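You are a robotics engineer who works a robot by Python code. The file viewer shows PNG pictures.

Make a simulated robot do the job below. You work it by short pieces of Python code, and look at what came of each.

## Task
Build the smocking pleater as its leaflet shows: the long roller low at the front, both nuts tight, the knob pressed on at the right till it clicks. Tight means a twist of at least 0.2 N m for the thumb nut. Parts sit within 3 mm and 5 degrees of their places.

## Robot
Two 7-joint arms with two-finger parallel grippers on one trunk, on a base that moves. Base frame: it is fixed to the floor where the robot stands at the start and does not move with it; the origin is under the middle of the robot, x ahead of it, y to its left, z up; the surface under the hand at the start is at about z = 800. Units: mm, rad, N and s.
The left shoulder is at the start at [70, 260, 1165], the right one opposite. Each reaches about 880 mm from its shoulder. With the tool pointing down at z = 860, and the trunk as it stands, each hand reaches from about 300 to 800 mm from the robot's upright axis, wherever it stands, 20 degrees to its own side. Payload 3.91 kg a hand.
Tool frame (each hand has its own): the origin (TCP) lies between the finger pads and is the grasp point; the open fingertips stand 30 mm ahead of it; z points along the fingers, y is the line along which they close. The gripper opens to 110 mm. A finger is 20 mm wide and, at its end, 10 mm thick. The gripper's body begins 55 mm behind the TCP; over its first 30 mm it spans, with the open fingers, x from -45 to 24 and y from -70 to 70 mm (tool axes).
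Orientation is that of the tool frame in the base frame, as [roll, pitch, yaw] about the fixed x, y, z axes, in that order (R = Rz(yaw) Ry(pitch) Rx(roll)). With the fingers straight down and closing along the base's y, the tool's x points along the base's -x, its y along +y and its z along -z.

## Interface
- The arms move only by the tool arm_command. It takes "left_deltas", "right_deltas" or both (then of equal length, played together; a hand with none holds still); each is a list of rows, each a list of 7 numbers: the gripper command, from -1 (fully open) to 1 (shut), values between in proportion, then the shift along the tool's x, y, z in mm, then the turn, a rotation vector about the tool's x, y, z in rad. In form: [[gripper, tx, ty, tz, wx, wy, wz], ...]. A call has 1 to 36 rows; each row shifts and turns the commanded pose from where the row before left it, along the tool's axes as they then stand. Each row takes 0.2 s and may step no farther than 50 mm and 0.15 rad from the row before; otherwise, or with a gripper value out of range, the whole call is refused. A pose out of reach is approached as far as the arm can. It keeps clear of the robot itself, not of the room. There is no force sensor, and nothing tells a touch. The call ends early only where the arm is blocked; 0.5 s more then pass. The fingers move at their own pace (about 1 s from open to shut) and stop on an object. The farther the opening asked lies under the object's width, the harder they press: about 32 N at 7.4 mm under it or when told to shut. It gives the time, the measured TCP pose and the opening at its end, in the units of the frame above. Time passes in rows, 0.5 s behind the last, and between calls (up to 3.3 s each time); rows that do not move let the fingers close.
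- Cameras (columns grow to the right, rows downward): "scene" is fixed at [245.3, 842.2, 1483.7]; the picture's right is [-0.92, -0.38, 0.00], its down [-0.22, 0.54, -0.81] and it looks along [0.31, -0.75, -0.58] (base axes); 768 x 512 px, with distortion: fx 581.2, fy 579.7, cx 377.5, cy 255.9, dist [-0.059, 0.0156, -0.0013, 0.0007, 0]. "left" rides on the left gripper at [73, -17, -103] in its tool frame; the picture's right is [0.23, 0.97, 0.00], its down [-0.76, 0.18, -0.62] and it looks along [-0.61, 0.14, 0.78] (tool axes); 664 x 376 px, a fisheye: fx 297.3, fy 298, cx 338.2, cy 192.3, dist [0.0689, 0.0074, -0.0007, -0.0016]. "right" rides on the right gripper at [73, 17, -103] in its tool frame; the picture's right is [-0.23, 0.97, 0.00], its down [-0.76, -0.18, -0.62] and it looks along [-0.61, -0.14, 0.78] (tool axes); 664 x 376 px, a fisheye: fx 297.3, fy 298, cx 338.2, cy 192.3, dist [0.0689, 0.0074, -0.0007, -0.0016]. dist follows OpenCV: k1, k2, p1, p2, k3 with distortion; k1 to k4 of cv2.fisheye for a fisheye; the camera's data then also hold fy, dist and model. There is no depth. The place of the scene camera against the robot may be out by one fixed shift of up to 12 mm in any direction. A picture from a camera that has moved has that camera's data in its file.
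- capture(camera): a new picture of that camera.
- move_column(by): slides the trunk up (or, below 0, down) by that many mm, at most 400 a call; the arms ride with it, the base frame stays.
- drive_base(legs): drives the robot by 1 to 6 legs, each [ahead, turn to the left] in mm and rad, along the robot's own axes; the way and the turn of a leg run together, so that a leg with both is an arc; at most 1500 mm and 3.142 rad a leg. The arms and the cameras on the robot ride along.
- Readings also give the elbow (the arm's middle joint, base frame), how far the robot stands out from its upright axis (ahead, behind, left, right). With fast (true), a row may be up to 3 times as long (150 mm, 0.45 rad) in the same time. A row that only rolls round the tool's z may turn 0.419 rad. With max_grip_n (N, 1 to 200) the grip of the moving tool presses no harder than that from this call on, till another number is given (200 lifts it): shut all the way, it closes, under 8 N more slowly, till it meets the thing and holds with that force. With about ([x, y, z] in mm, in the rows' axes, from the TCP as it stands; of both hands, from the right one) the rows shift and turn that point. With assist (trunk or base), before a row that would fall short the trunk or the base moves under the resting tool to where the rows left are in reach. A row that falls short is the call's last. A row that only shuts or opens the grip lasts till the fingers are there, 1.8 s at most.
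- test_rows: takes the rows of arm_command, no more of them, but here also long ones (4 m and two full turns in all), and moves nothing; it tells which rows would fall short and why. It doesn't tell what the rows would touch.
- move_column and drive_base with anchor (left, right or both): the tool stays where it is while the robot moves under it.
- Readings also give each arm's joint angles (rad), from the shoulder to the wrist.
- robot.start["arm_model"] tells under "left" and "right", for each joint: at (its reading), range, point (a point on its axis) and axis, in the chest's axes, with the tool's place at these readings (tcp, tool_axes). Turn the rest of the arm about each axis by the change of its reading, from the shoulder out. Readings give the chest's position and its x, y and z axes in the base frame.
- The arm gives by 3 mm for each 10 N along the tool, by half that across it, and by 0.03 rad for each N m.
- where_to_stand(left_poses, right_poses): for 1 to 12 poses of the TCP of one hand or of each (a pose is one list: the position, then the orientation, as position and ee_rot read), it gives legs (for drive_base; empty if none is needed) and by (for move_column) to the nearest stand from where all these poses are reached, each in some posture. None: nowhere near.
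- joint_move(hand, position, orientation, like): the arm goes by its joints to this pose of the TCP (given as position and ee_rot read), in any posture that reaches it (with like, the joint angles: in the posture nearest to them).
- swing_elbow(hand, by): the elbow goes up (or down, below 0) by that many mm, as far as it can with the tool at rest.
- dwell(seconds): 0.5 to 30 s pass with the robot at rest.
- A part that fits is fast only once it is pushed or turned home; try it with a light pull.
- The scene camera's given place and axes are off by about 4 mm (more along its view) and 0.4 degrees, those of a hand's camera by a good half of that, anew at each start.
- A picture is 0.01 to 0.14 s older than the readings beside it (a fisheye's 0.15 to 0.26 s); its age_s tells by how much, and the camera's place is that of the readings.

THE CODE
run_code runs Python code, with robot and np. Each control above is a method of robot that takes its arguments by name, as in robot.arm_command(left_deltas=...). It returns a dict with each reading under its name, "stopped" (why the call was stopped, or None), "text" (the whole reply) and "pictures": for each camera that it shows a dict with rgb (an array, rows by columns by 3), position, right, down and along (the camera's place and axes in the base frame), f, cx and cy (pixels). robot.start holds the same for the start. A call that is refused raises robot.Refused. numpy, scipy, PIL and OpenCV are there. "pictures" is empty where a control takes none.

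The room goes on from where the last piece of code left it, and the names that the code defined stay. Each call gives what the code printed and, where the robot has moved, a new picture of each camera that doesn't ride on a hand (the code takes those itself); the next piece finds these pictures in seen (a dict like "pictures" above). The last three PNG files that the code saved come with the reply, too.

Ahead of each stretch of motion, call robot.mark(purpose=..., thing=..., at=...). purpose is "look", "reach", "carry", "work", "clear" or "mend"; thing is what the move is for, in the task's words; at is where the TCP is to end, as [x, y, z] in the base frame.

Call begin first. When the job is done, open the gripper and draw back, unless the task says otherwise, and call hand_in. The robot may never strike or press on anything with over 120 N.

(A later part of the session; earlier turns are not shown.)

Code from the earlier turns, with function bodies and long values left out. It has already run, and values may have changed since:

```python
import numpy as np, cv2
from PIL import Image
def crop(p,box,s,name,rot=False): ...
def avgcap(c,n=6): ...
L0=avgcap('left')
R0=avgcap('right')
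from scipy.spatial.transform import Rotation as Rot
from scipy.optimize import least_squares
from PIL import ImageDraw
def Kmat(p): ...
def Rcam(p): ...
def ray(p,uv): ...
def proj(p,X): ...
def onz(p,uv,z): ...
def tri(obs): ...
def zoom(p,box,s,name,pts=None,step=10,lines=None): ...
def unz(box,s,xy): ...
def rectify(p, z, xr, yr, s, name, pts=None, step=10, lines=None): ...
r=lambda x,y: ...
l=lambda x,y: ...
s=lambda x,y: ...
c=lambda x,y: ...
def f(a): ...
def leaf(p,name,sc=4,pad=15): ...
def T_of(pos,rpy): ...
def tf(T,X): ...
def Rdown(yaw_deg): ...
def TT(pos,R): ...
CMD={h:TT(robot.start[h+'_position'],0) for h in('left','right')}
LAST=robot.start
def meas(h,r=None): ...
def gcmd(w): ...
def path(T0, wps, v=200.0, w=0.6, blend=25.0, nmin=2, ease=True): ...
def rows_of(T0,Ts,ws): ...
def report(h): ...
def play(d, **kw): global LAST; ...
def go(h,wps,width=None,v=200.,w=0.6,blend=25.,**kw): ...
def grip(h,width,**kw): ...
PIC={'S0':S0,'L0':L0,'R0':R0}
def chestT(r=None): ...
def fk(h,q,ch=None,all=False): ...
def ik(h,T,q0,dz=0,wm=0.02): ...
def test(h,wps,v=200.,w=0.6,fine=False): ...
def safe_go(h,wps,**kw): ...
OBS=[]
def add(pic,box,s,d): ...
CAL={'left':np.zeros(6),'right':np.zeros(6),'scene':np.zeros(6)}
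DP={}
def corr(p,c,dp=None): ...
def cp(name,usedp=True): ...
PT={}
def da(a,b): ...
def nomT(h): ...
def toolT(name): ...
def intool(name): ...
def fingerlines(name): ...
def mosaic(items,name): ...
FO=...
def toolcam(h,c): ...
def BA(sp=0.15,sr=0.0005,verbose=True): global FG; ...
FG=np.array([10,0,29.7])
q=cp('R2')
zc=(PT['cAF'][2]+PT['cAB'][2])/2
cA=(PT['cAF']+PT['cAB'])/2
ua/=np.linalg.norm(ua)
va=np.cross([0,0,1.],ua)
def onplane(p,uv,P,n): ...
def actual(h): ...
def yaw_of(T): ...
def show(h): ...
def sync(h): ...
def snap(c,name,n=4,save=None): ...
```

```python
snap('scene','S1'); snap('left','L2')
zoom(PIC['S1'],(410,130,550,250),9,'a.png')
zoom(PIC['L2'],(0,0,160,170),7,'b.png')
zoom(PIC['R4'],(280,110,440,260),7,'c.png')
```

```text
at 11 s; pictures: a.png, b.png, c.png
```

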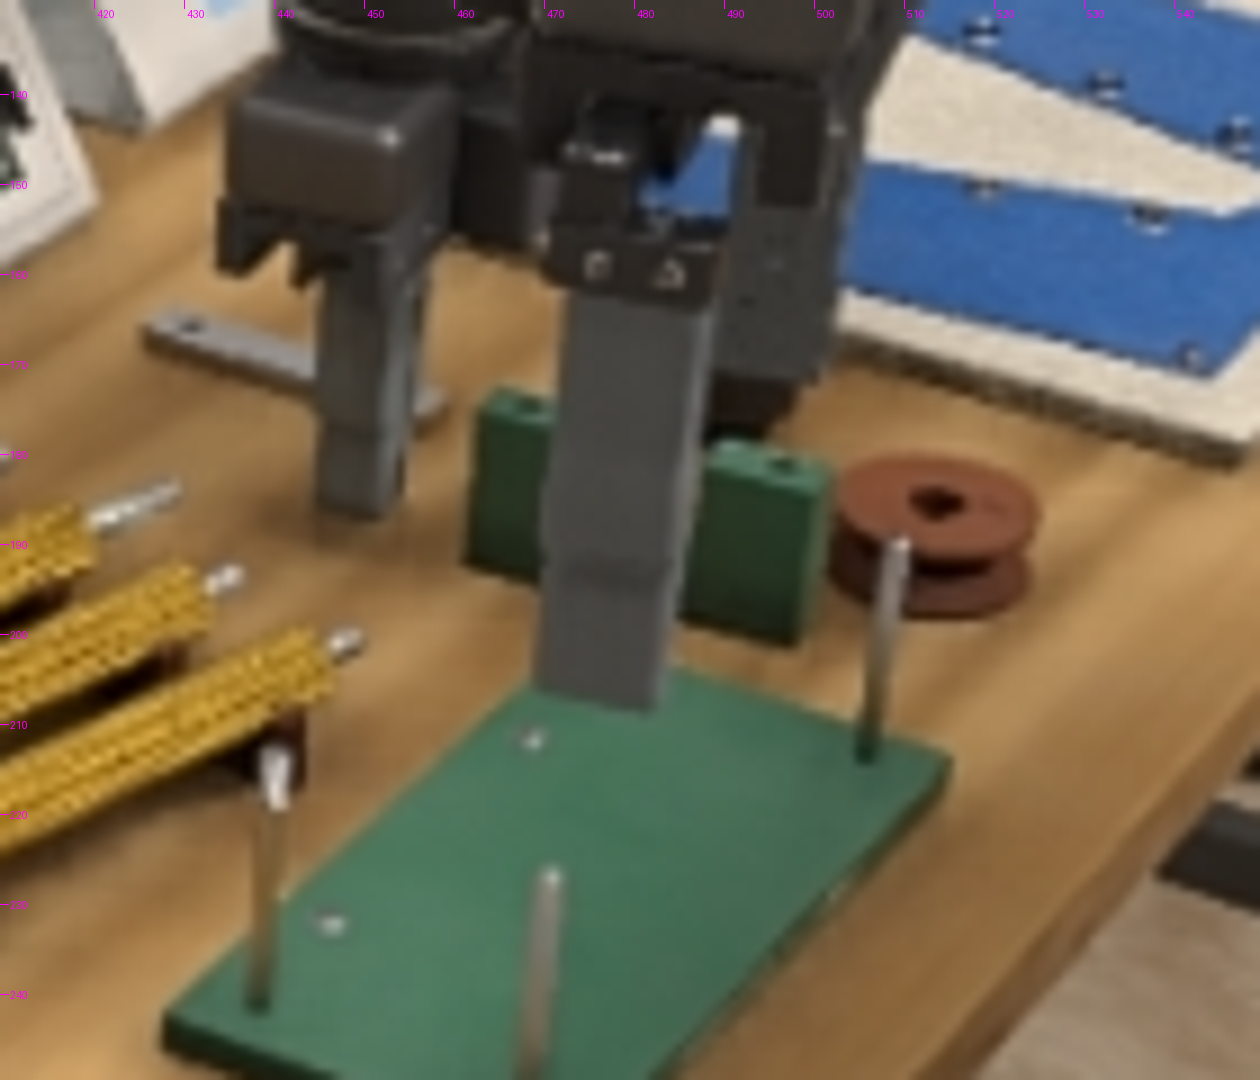

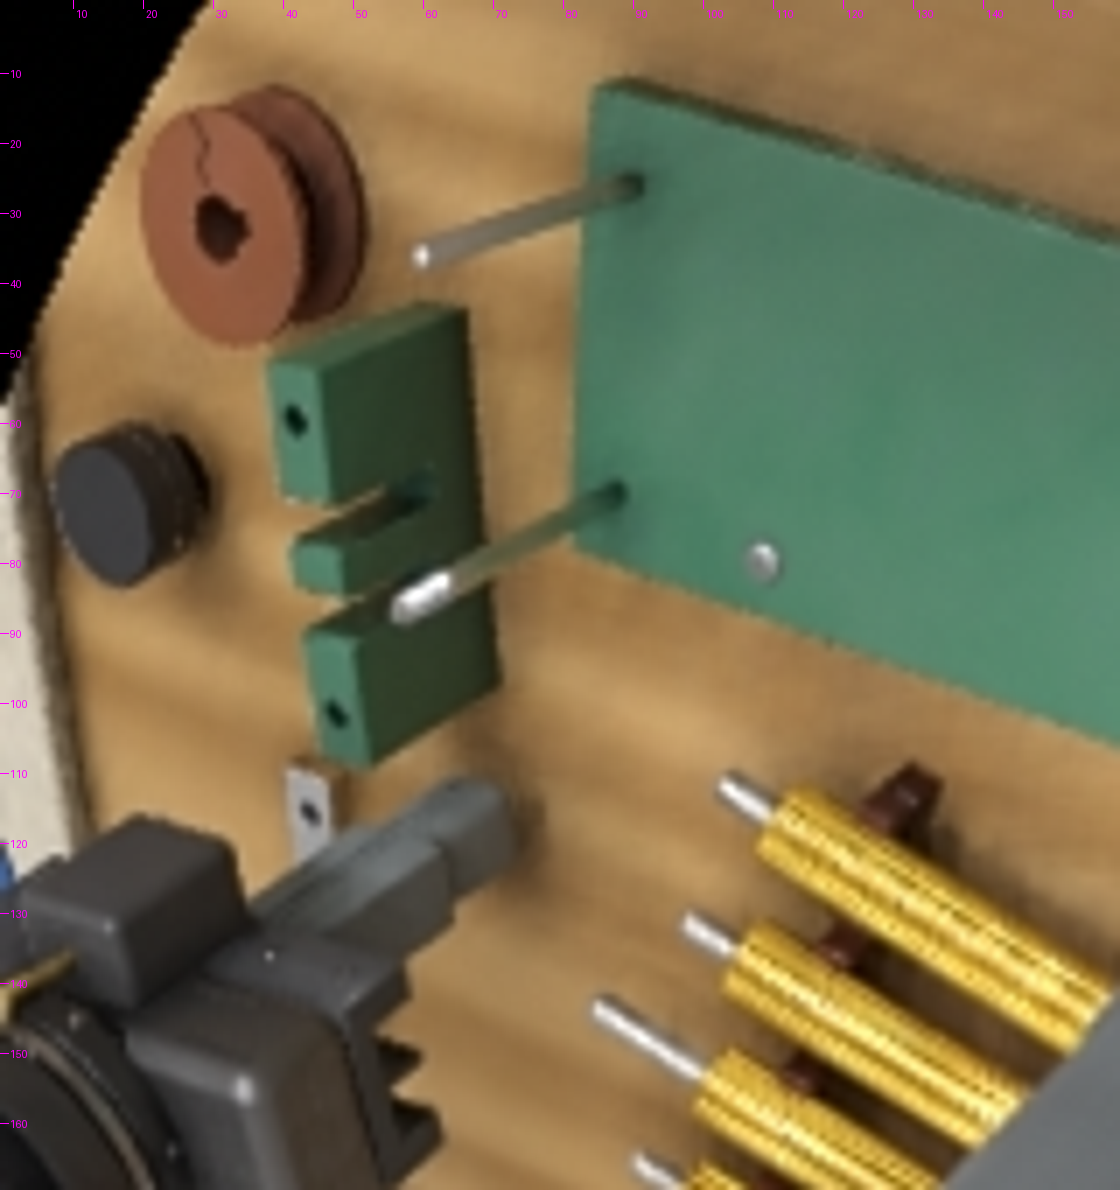

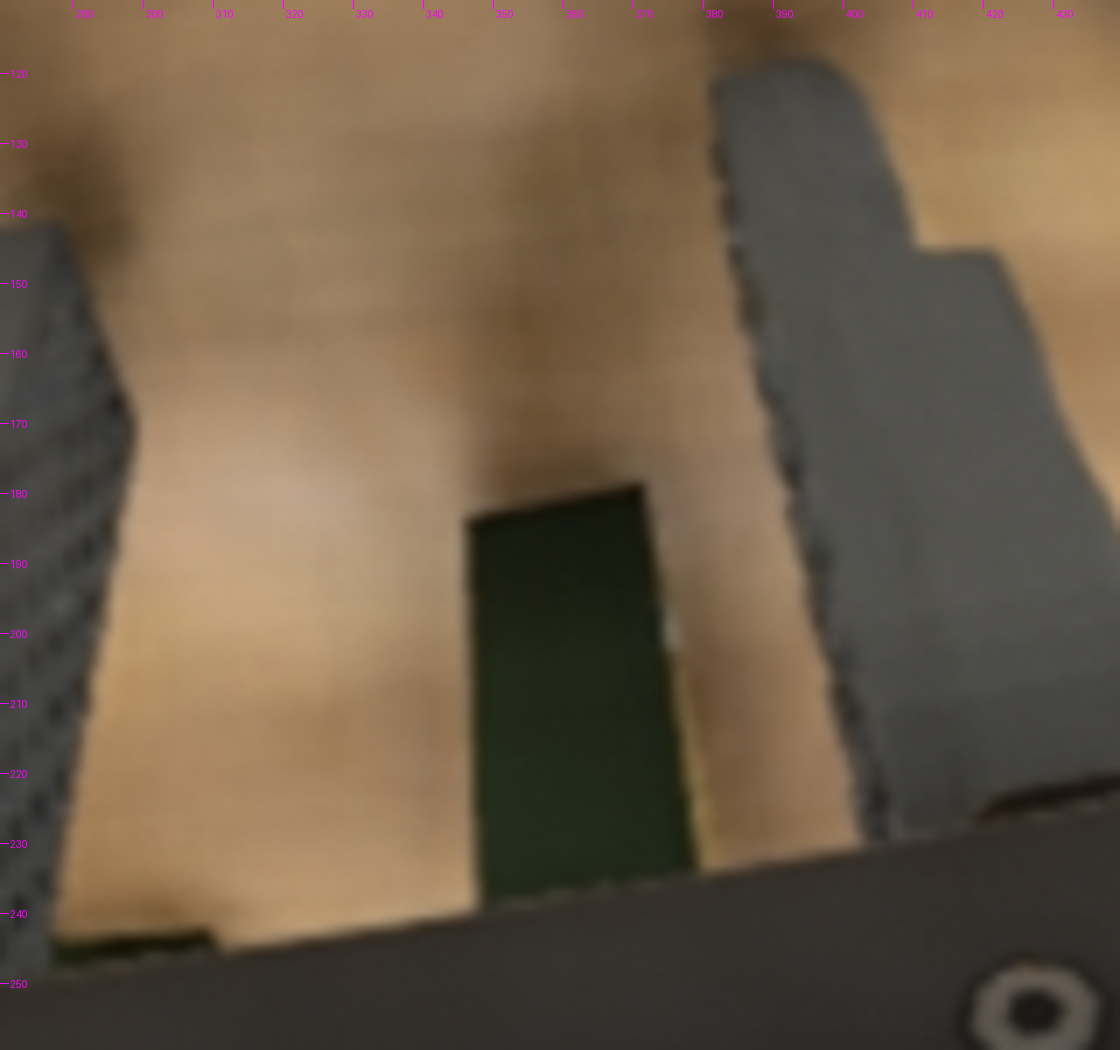

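```python
hl=onz(cp('L2'),[unz((0,0),7,(295,419)),unz((0,0),7,(337,713))],846)
hs=onz(cp('S1'),[unz((410,130),9,(783,465)),unz((410,130),9,(530,405))],846)
e=onz(cp('R4'),[unz((280,110),7,(466,521)),unz((280,110),7,(644,483))],800)
print(hl,hs,e,e.mean(0),np.linalg.norm(e[1]-e[0]))
for hh in(hl,hs):
    d=hh[1]-hh[0]; print(hh.mean(0),np.linalg.norm(d),np.degrees(np.arctan2(d[1],d[0])))
print(np.degrees(np.arctan2(*(e[1]-e[0])[[1,0]]))+90)
show('left')
```

```text
[[ 433.872 -339.076  846.   ]
 [ 501.001 -346.068  846.   ]] [[ 433.999 -340.285  846.   ]
 [ 501.772 -346.795  846.   ]] [[ 512.726 -341.765  800.   ]
 [ 511.473 -357.425  800.   ]] [ 512.099 -349.595  800.   ] 15.710566058965519
[ 467.437 -342.572  846.   ] 67.49180482955572 -5.946786772775267
[ 467.885 -343.54   846.   ] 68.08547530941838 -5.486595608264907
-4.575359220528881
left actual [ 378.1    76.18 1087.16] yaw 0.09 err [-1.   -0.22  1.06] [-1.4  1.7  1.7]
at 11 s; pictures: none, as the robot has not moved
```

```python
show('right')
robot.mark(purpose='mend',thing='right side cheek, which has shifted',at=[467.3,-344.7,838])
grip('right',42)
safe_go('right',[TT([467.3,-344.7,837],-185.5)],v=110)
show('right'); snap('right','R6',save='a.png')
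```

```text
right actual [ 544.32 -345.84  840.45] yaw 173.27 err [-0.58  2.16  2.45] [ 4.1 -5.1  0.2]
right t 11.8 pos [ 543.4 -348.1  840.1] err [-1.5 -0.1  2.1] rot [ 0.005 -0.005  0.004] w 41.6 q [1.749, 0.7, -2.122, 1.625, -1.122, 0.112, -0.541] stop None
TEST every row is in reach
right t 13.4 pos [ 466.4 -343.9  838. ] err [-0.9  0.8  1. ] rot [ 0.001 -0.001  0.004] w 41.6 q [1.761, 0.827, -2.107, 1.957, -1.157, -0.026, -0.389] stop None
right actual [ 466.68 -343.46  839.38] yaw 174.8 err [-0.62  1.24  2.38] [-1.  -1.4  5.3]
at 13 s; pictures: scene, a.png
```

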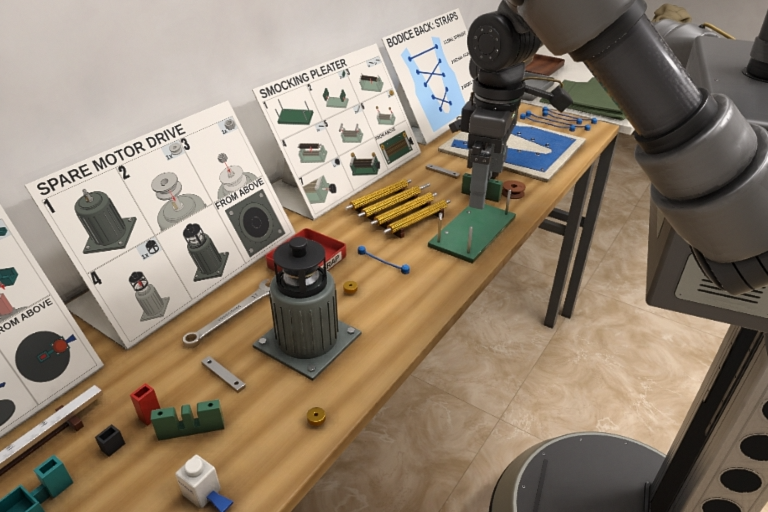

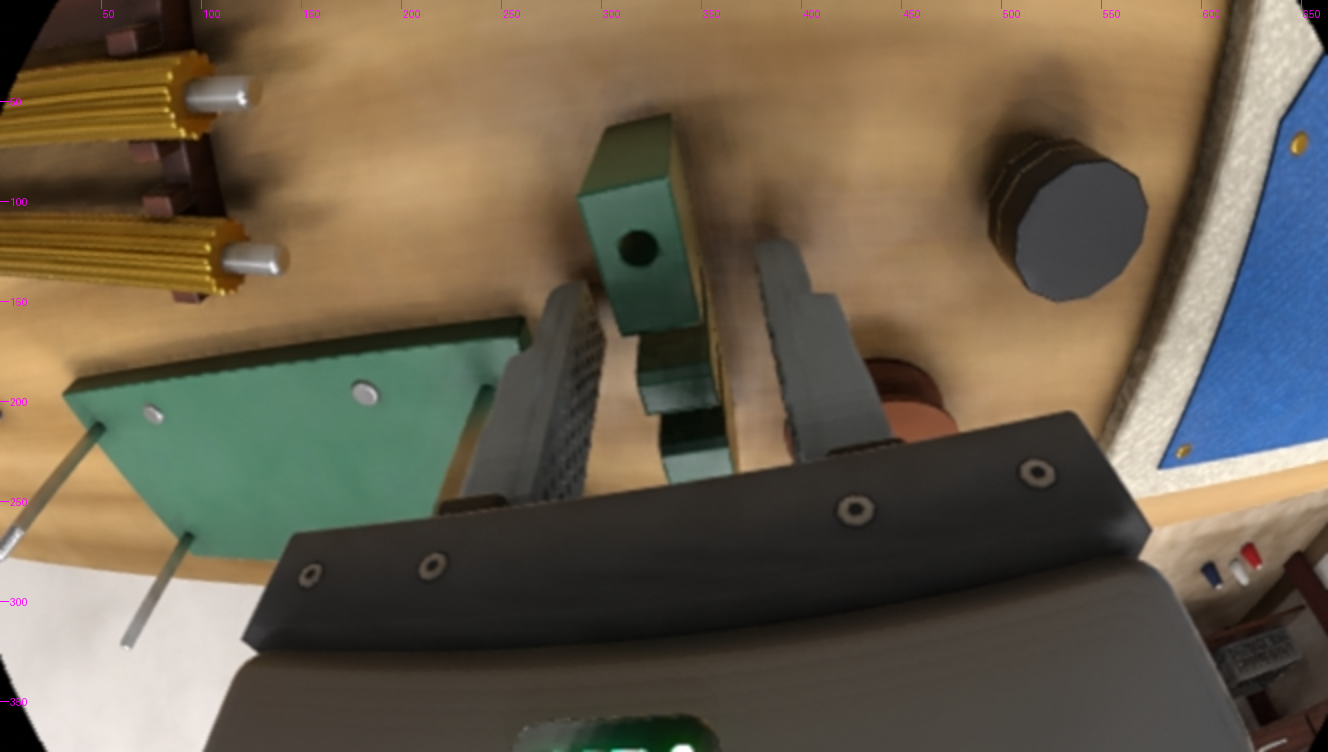

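```python
print(onz(cp('R6'),unz((0,0),2,(638,248)),846))
grip('right',0)
show('right'); snap('right','R7')
robot.mark(purpose='carry',thing='right side cheek',at=[425,-274.3,849])
if LAST['right_gripper_width']>8:
    safe_go('right',[TT([467.3,-344.7,905],-185.5),TT([440,-305,936],-192.2)],v=150,blend=25)
    show('right'); snap('right','R8',save='b.png')
zoom(PIC['R7'],(220,40,440,260),5,'a.png')
```

```text
[ 497.814 -346.648  846.   ]
right t 14.4 pos [ 466.7 -344.   838. ] err [-0.6  0.7  1. ] rot [-0.001 -0.001  0.003] w 15.8 q [1.761, 0.826, -2.107, 1.955, -1.157, -0.024, -0.391] stop None
right actual [ 467.03 -343.52  839.33] yaw 174.77 err [-0.27  1.18  2.33] [-1.1 -0.7  4.7]
TEST every row is in reach
right t 16.3 pos [ 439.5 -307.8  937.7] err [-0.5 -2.8  1.7] rot [-0.    -0.004  0.004] w 15.8 q [2.014, 0.784, -2.08, 2.182, -1.243, 0.141, -0.019] stop None
right actual [ 438.82 -305.78  938.22] yaw 168.04 err [-1.18 -0.78  2.22] [-1.3 -4.9  4.2]
at 16 s; pictures: scene, b.png, a.png
```

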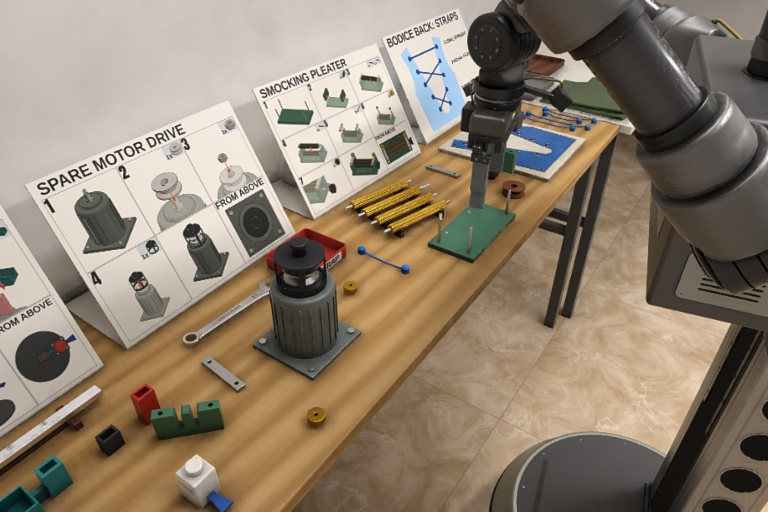

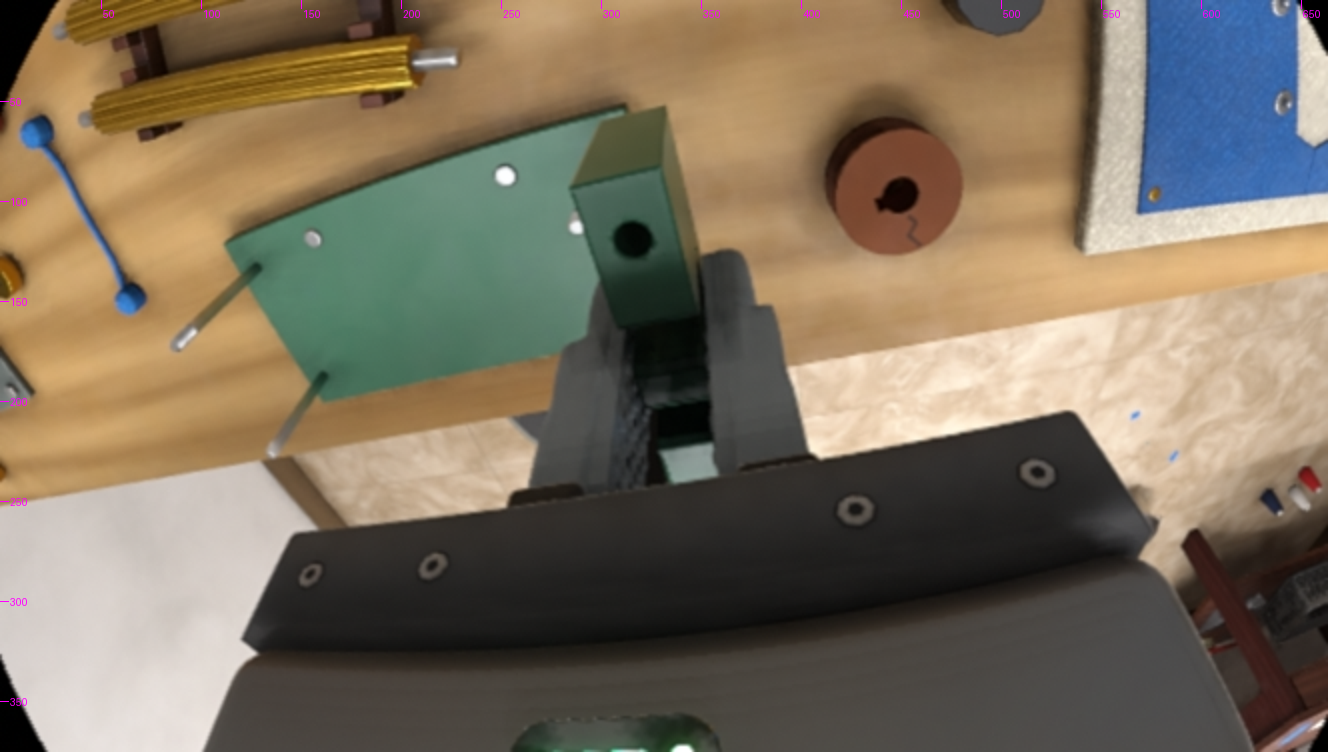

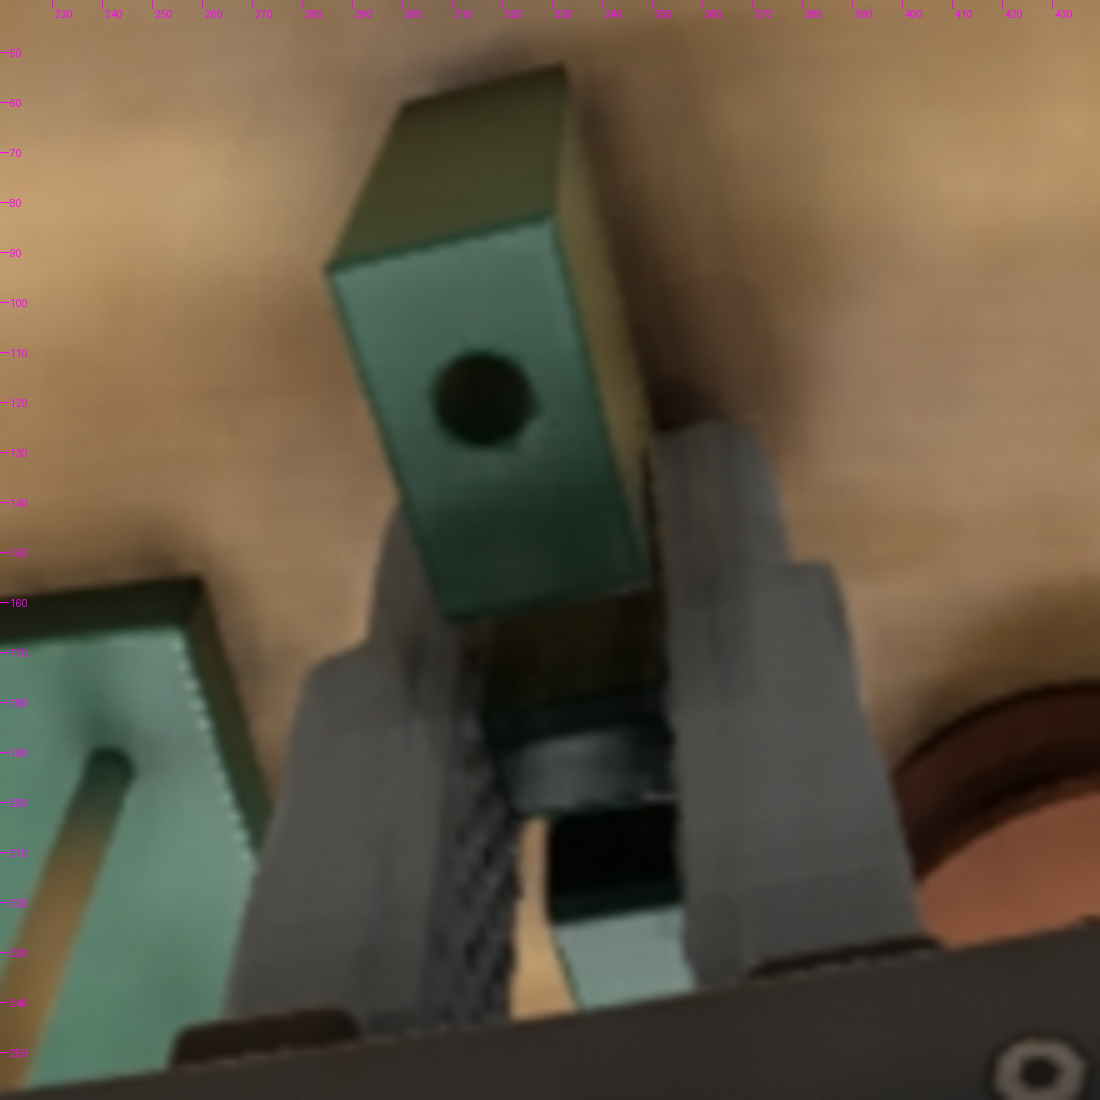

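```python
PATCH={}
def patches(items,name,half=12,s=9,ncol=7):
    # items: (pic, featurename) -> shows patch centred on the prediction
    sz=2*half*s; n=len(items); nr=(n+ncol-1)//ncol
    out=Image.new('RGB',(sz*min(ncol,n),sz*nr)); d=ImageDraw.Draw(out); PATCH.clear()
    for i,(pic,k) in enumerate(items):
        uv=proj(cp(pic),PT[k])[0]
        M=np.array([[1/s,0,uv[0]-half+.5/s],[0,1/s,uv[1]-half+.5/s]])
        im=cv2.warpAffine(PIC[pic]['rgb'],M,(sz,sz),flags=cv2.INTER_CUBIC|cv2.WARP_INVERSE_MAP)
        x0,y0=(i%ncol)*sz,(i//ncol)*sz; out.paste(Image.fromarray(im),(x0,y0))
        a,b=x0+sz/2,y0+sz/2; d.line([(a-5,b),(a+5,b)],fill=(255,0,0)); d.line([(a,b-5),(a,b+5)],fill=(255,0,0))
        d.text((x0+3,y0+3),pic+' '+k,fill=(255,0,255)); d.rectangle([x0,y0,x0+sz,y0+sz],outline=(0,0,0))
        PATCH[(pic,k)]=(uv,a,b,s)
    out.save(name)
def pick(d):
    for (pic,k),xy in d.items():
        uv,a,b,s=PATCH[(pic,k)]
        OBS[:]=[o for o in OBS if not(o[0]==pic and o[1]==k)]
        OBS.append((pic,k,uv+(np.array(xy,float)-[a,b])/s))
it=[('R8',k) for k in('sR','sL','pBL','pFL','pBR','pul','bBL','bFL','r1R','r1L')]+[('R6',k) for k in('sR','sL','pFL','bBR','bBL','r1R','r2R')]+[('R4',k) for k in('kAF','pBL','bBL','r1R','r2R','r3R','r4R')]+[('R3',k) for k in('sL','pBL','bBL','r3L')]
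patches(it,'a.png')
zoom(PIC['R8'],(260,40,400,250),6,'b.png')
```

```text
at 16 s; pictures: a.png, b.png
```

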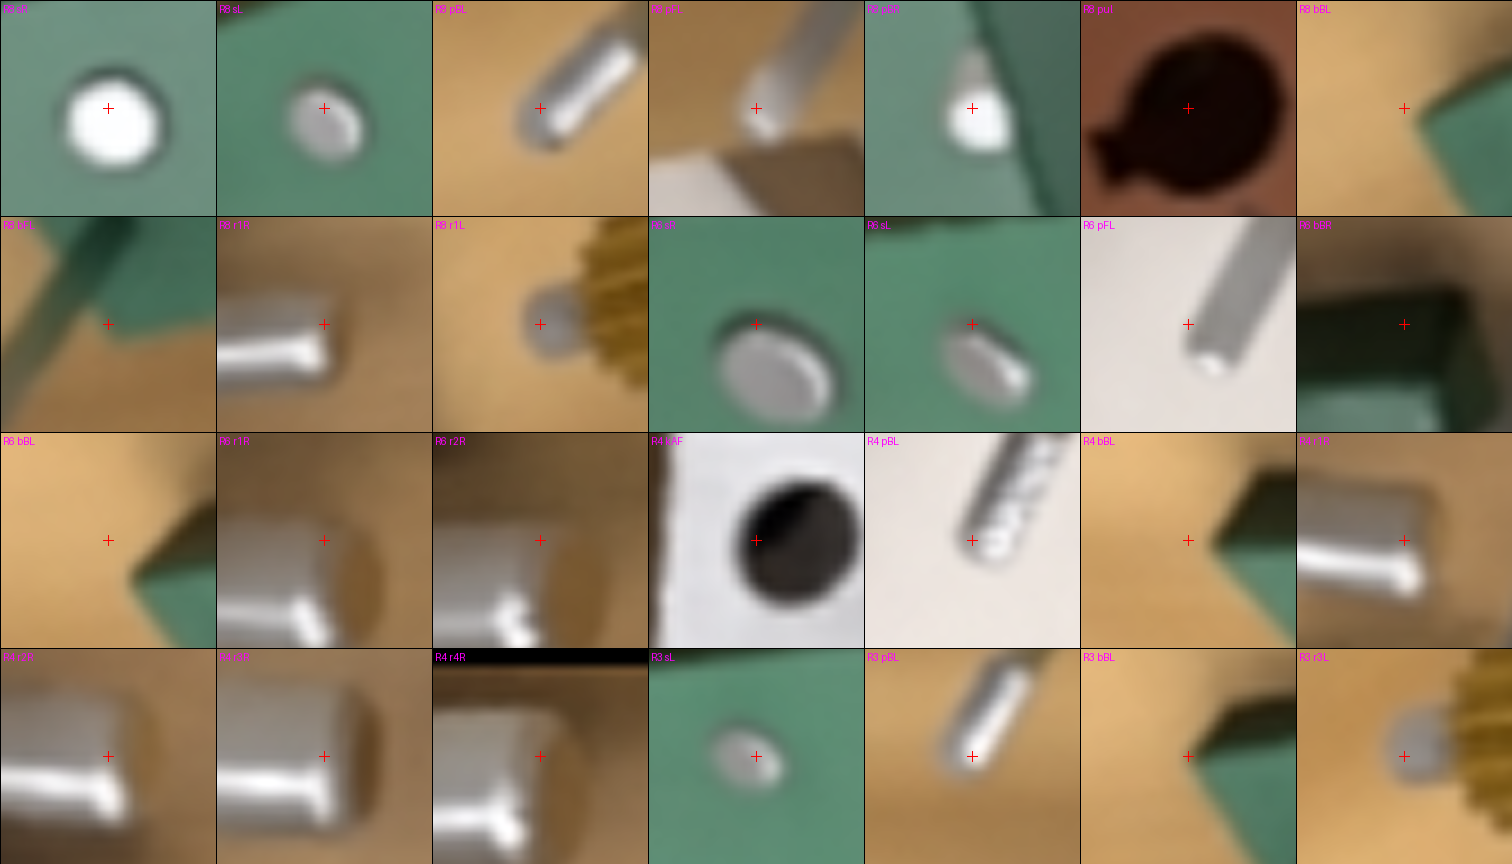

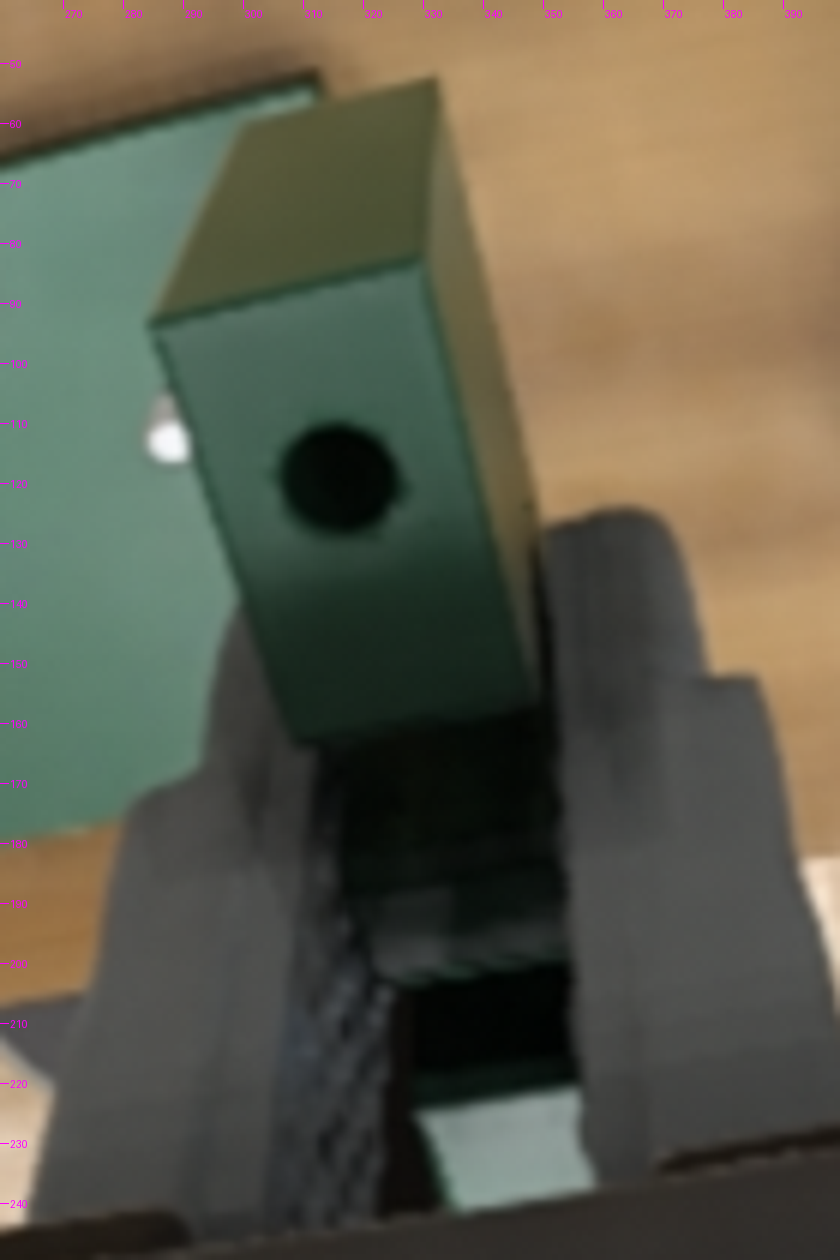

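```python
show('right'); p=snap('right','R9'); print(p['age_s'],PIC['R8']['age_s'])
print(np.abs(PIC['R9']['rgb'].astype(float)-PIC['R8']['rgb']).mean(), p['position'],PIC['R8']['position'],p['along'],PIC['R8']['along'])
it=[('R9',k) for k in('sR','sL','pBL','pFL','pBR','pul','bBL','bFL','r1R','r1L')]+[('R7',k) for k in('sR','sL','pFL','bBR','bBL','r1R','r2R')]+[('R5',k) for k in('kAF','pBL','bBL','r1R','r2R','r3R','r4R')]+[('R3',k) for k in('sL','pBL','bBL','r3L')]
patches(it,'a.png')
```

```text
right actual [ 438.82 -305.78  938.22] yaw 168.04 err [-1.18 -0.78  2.22] [-1.3 -4.9  4.2]
0.199 0.199
8.115455171750833 [ 506.2 -337.4 1041.6] [ 506.2 -337.4 1041.6] [-0.561  0.263 -0.785] [-0.561  0.263 -0.785]
at 16 s; pictures: a.png
```

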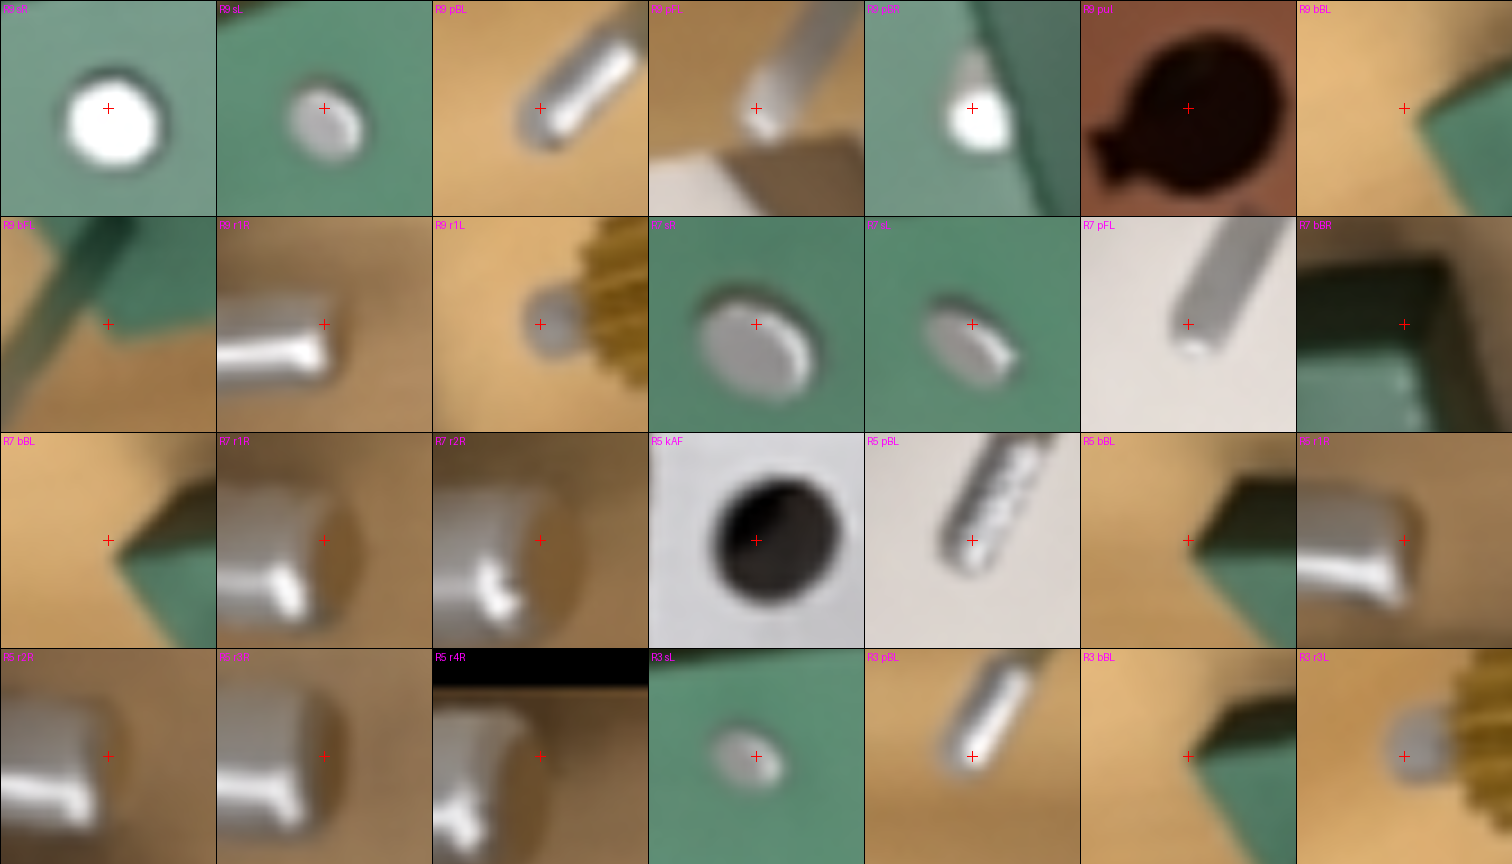

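```python
def dwell(s=0.5):
    global LAST
    LAST=robot.dwell(seconds=s); return LAST
pick({('R7','sR'):(757,352),('R7','sL'):(970,348),('R7','pFL'):(1193,347),('R7','bBR'):(1412,352),('R7','bBL'):(112,558),('R7','r1R'):(335,555),('R7','r2R'):(555,562),
('R5','kAF'):(777,540),('R5','pBL'):(966,560),('R5','bBL'):(1192,557),('R5','r1R'):(1412,548),('R5','r2R'):(112,762),('R5','r3R'):(330,762),('R5','r4R'):(522,795),
('R3','sL'):(748,760),('R3','pBL'):(958,762),('R3','bBL'):(1191,762),
('R9','sR'):(112,123),('R9','sL'):(326,125),('R9','pBL'):(535,128),('R9','pFL'):(760,122),('R9','pBR'):(978,121),('R9','pul'):(1203,113),('R9','bBL'):(1414,123),('R9','bFL'):(118,344)})
dwell(0.5); report('right'); show('right'); snap('right','R10'); snap('left','L3'); snap('scene','S2')
it=[('R10',k) for k in('sR','sL','pBL','pFL','pBR','pul','bBL','bFL','r1R','r1L','bBR')]
patches(it,'a.png')
zoom(PIC['L3'],(0,0,160,170),7,'b.png')
```

```text
right t 16.8 pos [ 439.8 -307.   935.9] err [-0.2 -2.  -0.1] rot [-0.    -0.004  0.004] w 15.8 q [2.012, 0.784, -2.08, 2.18, -1.243, 0.141, -0.021] stop None
right actual [ 439.76 -306.3   938.02] yaw 168.09 err [-0.24 -1.3   2.02] [-1.9 -4.7  5. ]
at 17 s; pictures: scene, a.png, b.png
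```

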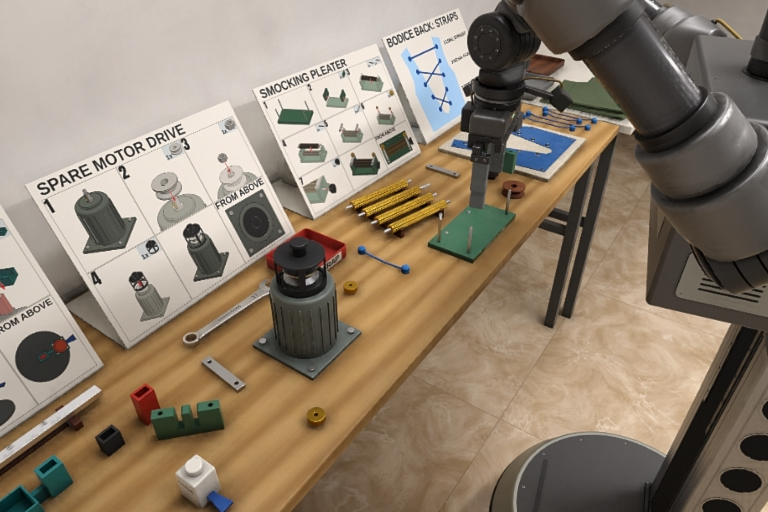

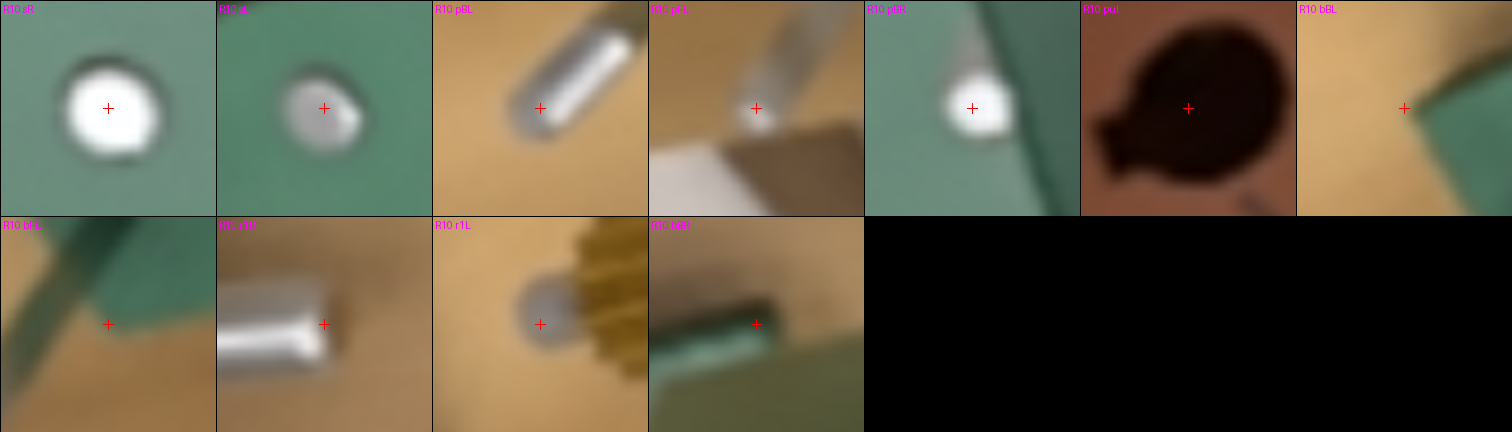

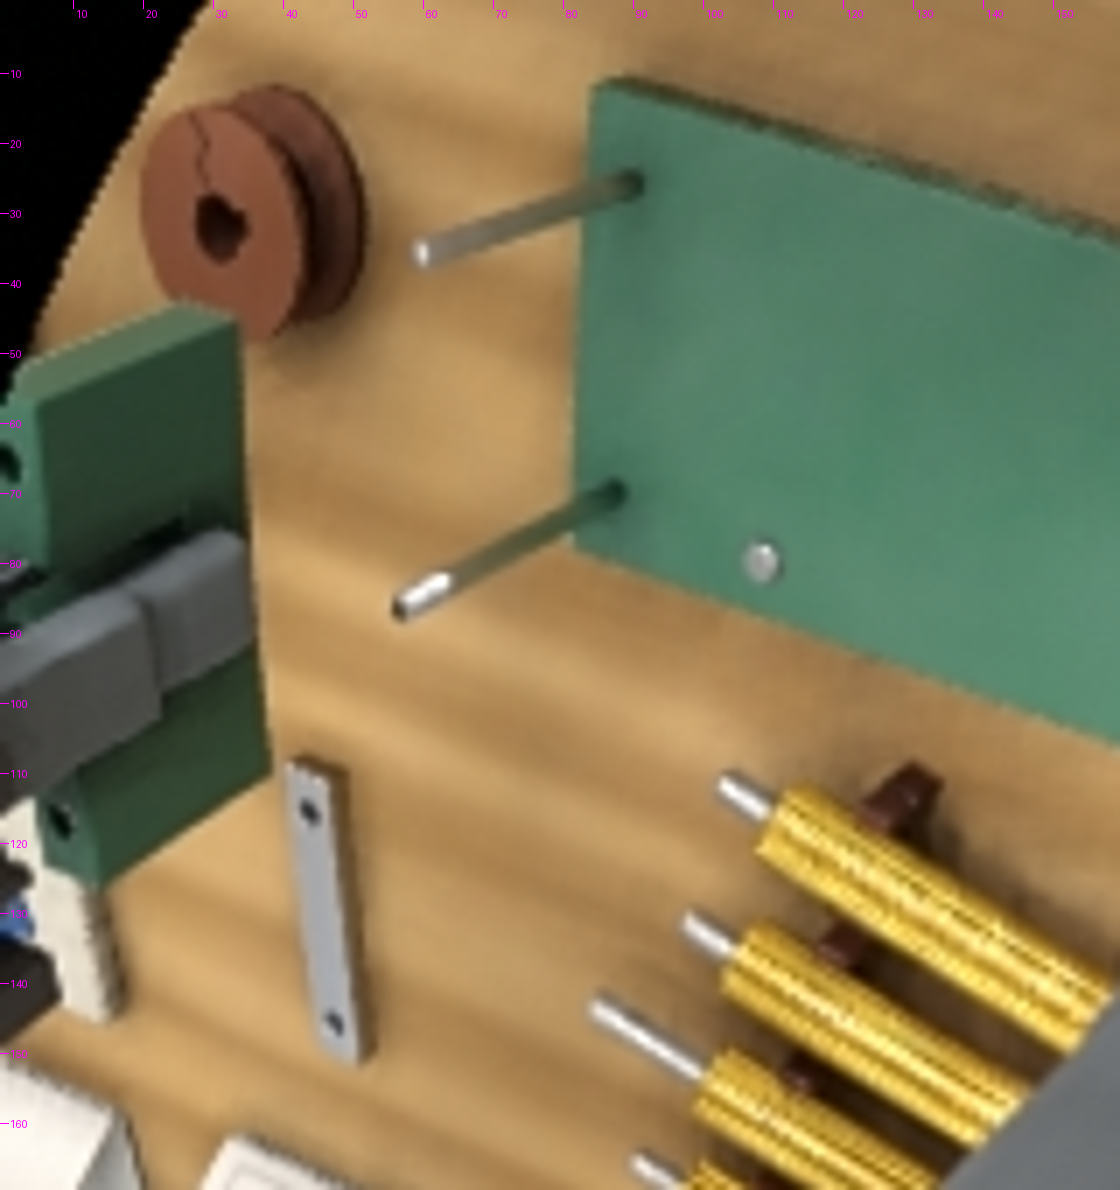

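```python
pick({('R10','sR'):(111,112),('R10','sL'):(321,116),('R10','pBL'):(528,119),('R10','pFL'):(757,116),('R10','pBR'):(979,105),('R10','pul'):(1207,103),('R10','bBL'):(1410,113),('R10','bFL'):(114,338),('R10','r1R'):(333,326)})
STALE={'R1','R2','R3','R4','R6','R8','R9'}
import inspect
def BA(sp=0.4,sr=0.001,verbose=True):
    global FG
    from scipy.sparse import lil_matrix
    names=sorted({o[1] for o in OBS}); names=[n for n in names if sum(o[1]==n for o in OBS)>1]
    pics=sorted({o[0] for o in OBS}); hp=[p for p in pics if 'hand' in PIC[p]]
    for n in names:
        if n not in PT: PT[n]=tri([(cp(o[0]),o[2]) for o in OBS if o[1]==n])[0]
    G={p:([names.index(o[1]) for o in OBS if o[0]==p and o[1] in names],np.array([o[2] for o in OBS if o[0]==p and o[1] in names])) for p in pics}
    pics=[p for p in pics if len(G[p][0])]
    sig=np.array([1.0 if n[0]=='r' else 0.35 for n in names])
    cams=['left','right','scene']
    x0=np.r_[np.concatenate([CAL[c] for c in cams]),np.concatenate([DP.get(p,np.zeros(6)) for p in hp]),np.concatenate([PT[n] for n in names]),FG]
    def un(x):
        return {c:x[6*i:6*i+6] for i,c in enumerate(cams)},{p:x[18+6*i:24+6*i] for i,p in enumerate(hp)},x[18+6*len(hp):-3].reshape(-1,3),x[-3:]
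    def fres(C,g):
        tc={h:toolcam(h,C[h]) for h in('left','right')}
        return np.array([proj(tc[h],[sx*g[0],sy*(w/2+g[1]),g[2]])[0]-uv for h,w,sy,sx,uv in FO])
    ix={n:i for i,n in enumerate(names)}
    def f(x):
        C,D,X,g=un(x); out=[]
        for p in pics:
            q=corr(PIC[p],C[PIC[p].get('hand','scene')],D.get(p)); i,uv=G[p]
            out.append(((proj(q,X[i])-uv)/sig[i][:,None]).ravel())
        for c in cams: out.append(C[c]/(np.r_[[2.]*3,[.004]*3] if c!='scene' else np.r_[[8.]*3,[.007]*3]))
        for p in hp: out.append(D[p]/np.r_[[sp]*3,[sr]*3]/(3 if p in STALE else 1))
        out.append(fres(C,g).ravel()/0.5); out.append((g-[10,0,29.7])/[.5,.4,.6])
        # base is a level rectangle
        FR,BR,FL,BL=[X[ix[k]] for k in('pFR','pBR','pFL','pBL')]
        out.append(np.r_[(BR-FR)-(BL-FL),FR[2]-FL[2],(BR-FR)[:2]@(FL-FR)[:2]/179]/0.15)
        out.append(np.array([X[ix['sR']][2]-X[ix['sL']][2]]+[X[ix[k]][2]-X[ix['bFR']][2] for k in('bBR','bFL','bBL')])/0.3)
        return np.concatenate(out)
    s=least_squares(f,x0,loss='soft_l1',x_scale='jac',f_scale=1.5,max_nfev=25)
    C,D,X,FG=un(s.x); CAL.update(C); DP.update(D); PT.update(dict(zip(names,X)))
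    sd=np.sqrt(np.diag(np.linalg.inv(s.jac.T@s.jac))); Cs,Ds,Xs,_=un(sd)
    if verbose:
        print('cost',s.cost,'n',len(s.fun)-len(x0),'finger',FG,np.abs(fres(C,FG)).max())
        for c in cams: print(c,C[c][:3],C[c][3:]*1e3,'sd',Cs[c][:3],Cs[c][3:]*1e3)
        for p in pics:
            i,uv=G[p]; e=proj(cp(p),X[i])-uv
            print(p,'rms',np.sqrt((e**2).mean()).round(2),[(names[j],ee.round(1)) for j,ee in zip(i,e) if np.abs(ee).max()>1.0],(D[p][:3].round(2),(D[p][3:]*1e3).round(1)) if p in D else '')
        if verbose>1:
            for n,x,d in zip(names,X,Xs): print(n,x.round(1),d.round(1))
BA(verbose=2)
for a,b in(('pFR','pBR'),('pFL','pBL'),('pFR','pFL'),('pBR','pBL'),('cAF','cAB'),('kAF','kAB')): da(a,b)
zoom(PIC['R10'],(260,40,400,250),6,'b.png')
```

```text
cost 54.89991072450679 n 233 finger [ 9.608  0.396 29.517] 0.6682628911266306
left [2.172 0.435 2.496] [-1.771  4.023  2.015] sd [0.314 0.513 0.769] [2.324 1.667 1.447]
right [ 0.523 -1.    -0.299] [-0.212 -1.498 -1.909] sd [0.245 0.433 0.75 ] [1.407 1.255 1.299]
scene [5.361 7.721 0.619] [ 0.895  2.561 -0.287] sd [3.255 3.101 3.921] [2.611 2.648 2.883]
L0 rms 0.21 [] (array([ 0.12, -0.09, -0.05]), array([-0. , -0.1,  0.2]))
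R0 rms 0.36 [('pBL', array([0.7, 1.2])), ('r4R', array([ 1.3, -0.3]))] (array([ 0.23, -0.02,  0.27]), array([-0. , -0.5, -0.1]))
R1 rms 0.27 [] (array([-1.04,  0.37,  1.79]), array([-0.4, -1.6,  2.7]))
R10 rms 0.2 [] (array([-0.36,  0.24, -0.14]), array([ 0.2,  0.1, -0.2]))
R2 rms 0.3 [] (array([-0.21,  0.22,  0.91]), array([0.4, 1. , 1.8]))
R3 rms 0.22 [] (array([-0.8 , -0.95,  0.7 ]), array([-0.8, -0.1,  1.8]))
R5 rms 0.17 [] (array([-0.25,  0.04, -0.11]), array([-0.2,  0.1, -0.1]))
R7 rms 0.28 [] (array([ 0.55, -0.08, -0.24]), array([-0.1, -0.4,  0.1]))
R9 rms 0.13 [] (array([ 0.17, -0.47, -0.1 ]), array([ 0.8, -1.3, -1.2]))
S0 rms 0.29 [] 
bBL [515.4 -96.7 810.5] [0.4 0.5 0.8]
bBR [ 471.9 -298.9  810.6] [0.4 0.3 0.8]
bFL [415.7 -76.1 811. ] [0.5 0.4 0.9]
bFR [ 372.5 -277.   810.6] [0.4 0.4 0.8]
cAB [ 577.7 -352.5  846.1] [0.4 0.4 0.9]
cAF [ 510.4 -344.5  846.2] [0.4 0.4 0.9]
kAB [ 617.9 -430.6  806.8] [0.9 1.2 1.6]
kAF [ 551.6 -414.   807. ] [0.5 0.4 1. ]
knob [ 466.8 -442.7  824.5] [0.6 0.6 1. ]
pBL [ 495.7 -107.1  878.8] [0.4 0.4 0.8]
pBR [ 457.7 -281.9  878.9] [0.3 0.3 0.8]
pFL [429.4 -92.7 871.8] [0.4 0.4 0.8]
pFR [ 391.4 -267.5  871.8] [0.4 0.3 0.8]
pul [ 399.7 -385.2  820.2] [0.4 0.4 1. ]
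r1L [604.5 -83.  823.3] [1.8 1.3 2.2]
r1R [ 518.9 -256.6  821.2] [0.5 0.5 1. ]
r2L [ 641.7 -101.4  823.9] [1.9 1.3 2.2]
r2R [ 556.4 -275.5  821.4] [0.5 0.5 1. ]
r3L [ 680.2 -120.1  822.6] [2.1 1.3 2.3]
r3R [ 584.9 -312.3  822. ] [0.5 0.5 1.1]
r4L [ 717.3 -138.6  822.9] [2.5 2.1 2.8]
r4R [ 630.9 -313.5  822.3] [0.6 0.6 1.2]
sL [ 491.  -146.4  812.1] [0.4 0.4 0.8]
sR [ 470.1 -243.9  812.2] [0.3 0.3 0.8]
pFR pBR 67.76 -12.26 7.1
pFL pBL 67.8 -12.25 7.1
pFR pFL 178.9 77.74 -0.1
pBR pBL 178.92 77.73 -0.1
cAF cAB 67.74 -6.81 -0.2
kAF kAB 68.3 -14.05 -0.2
at 17 s; pictures: b.png
```

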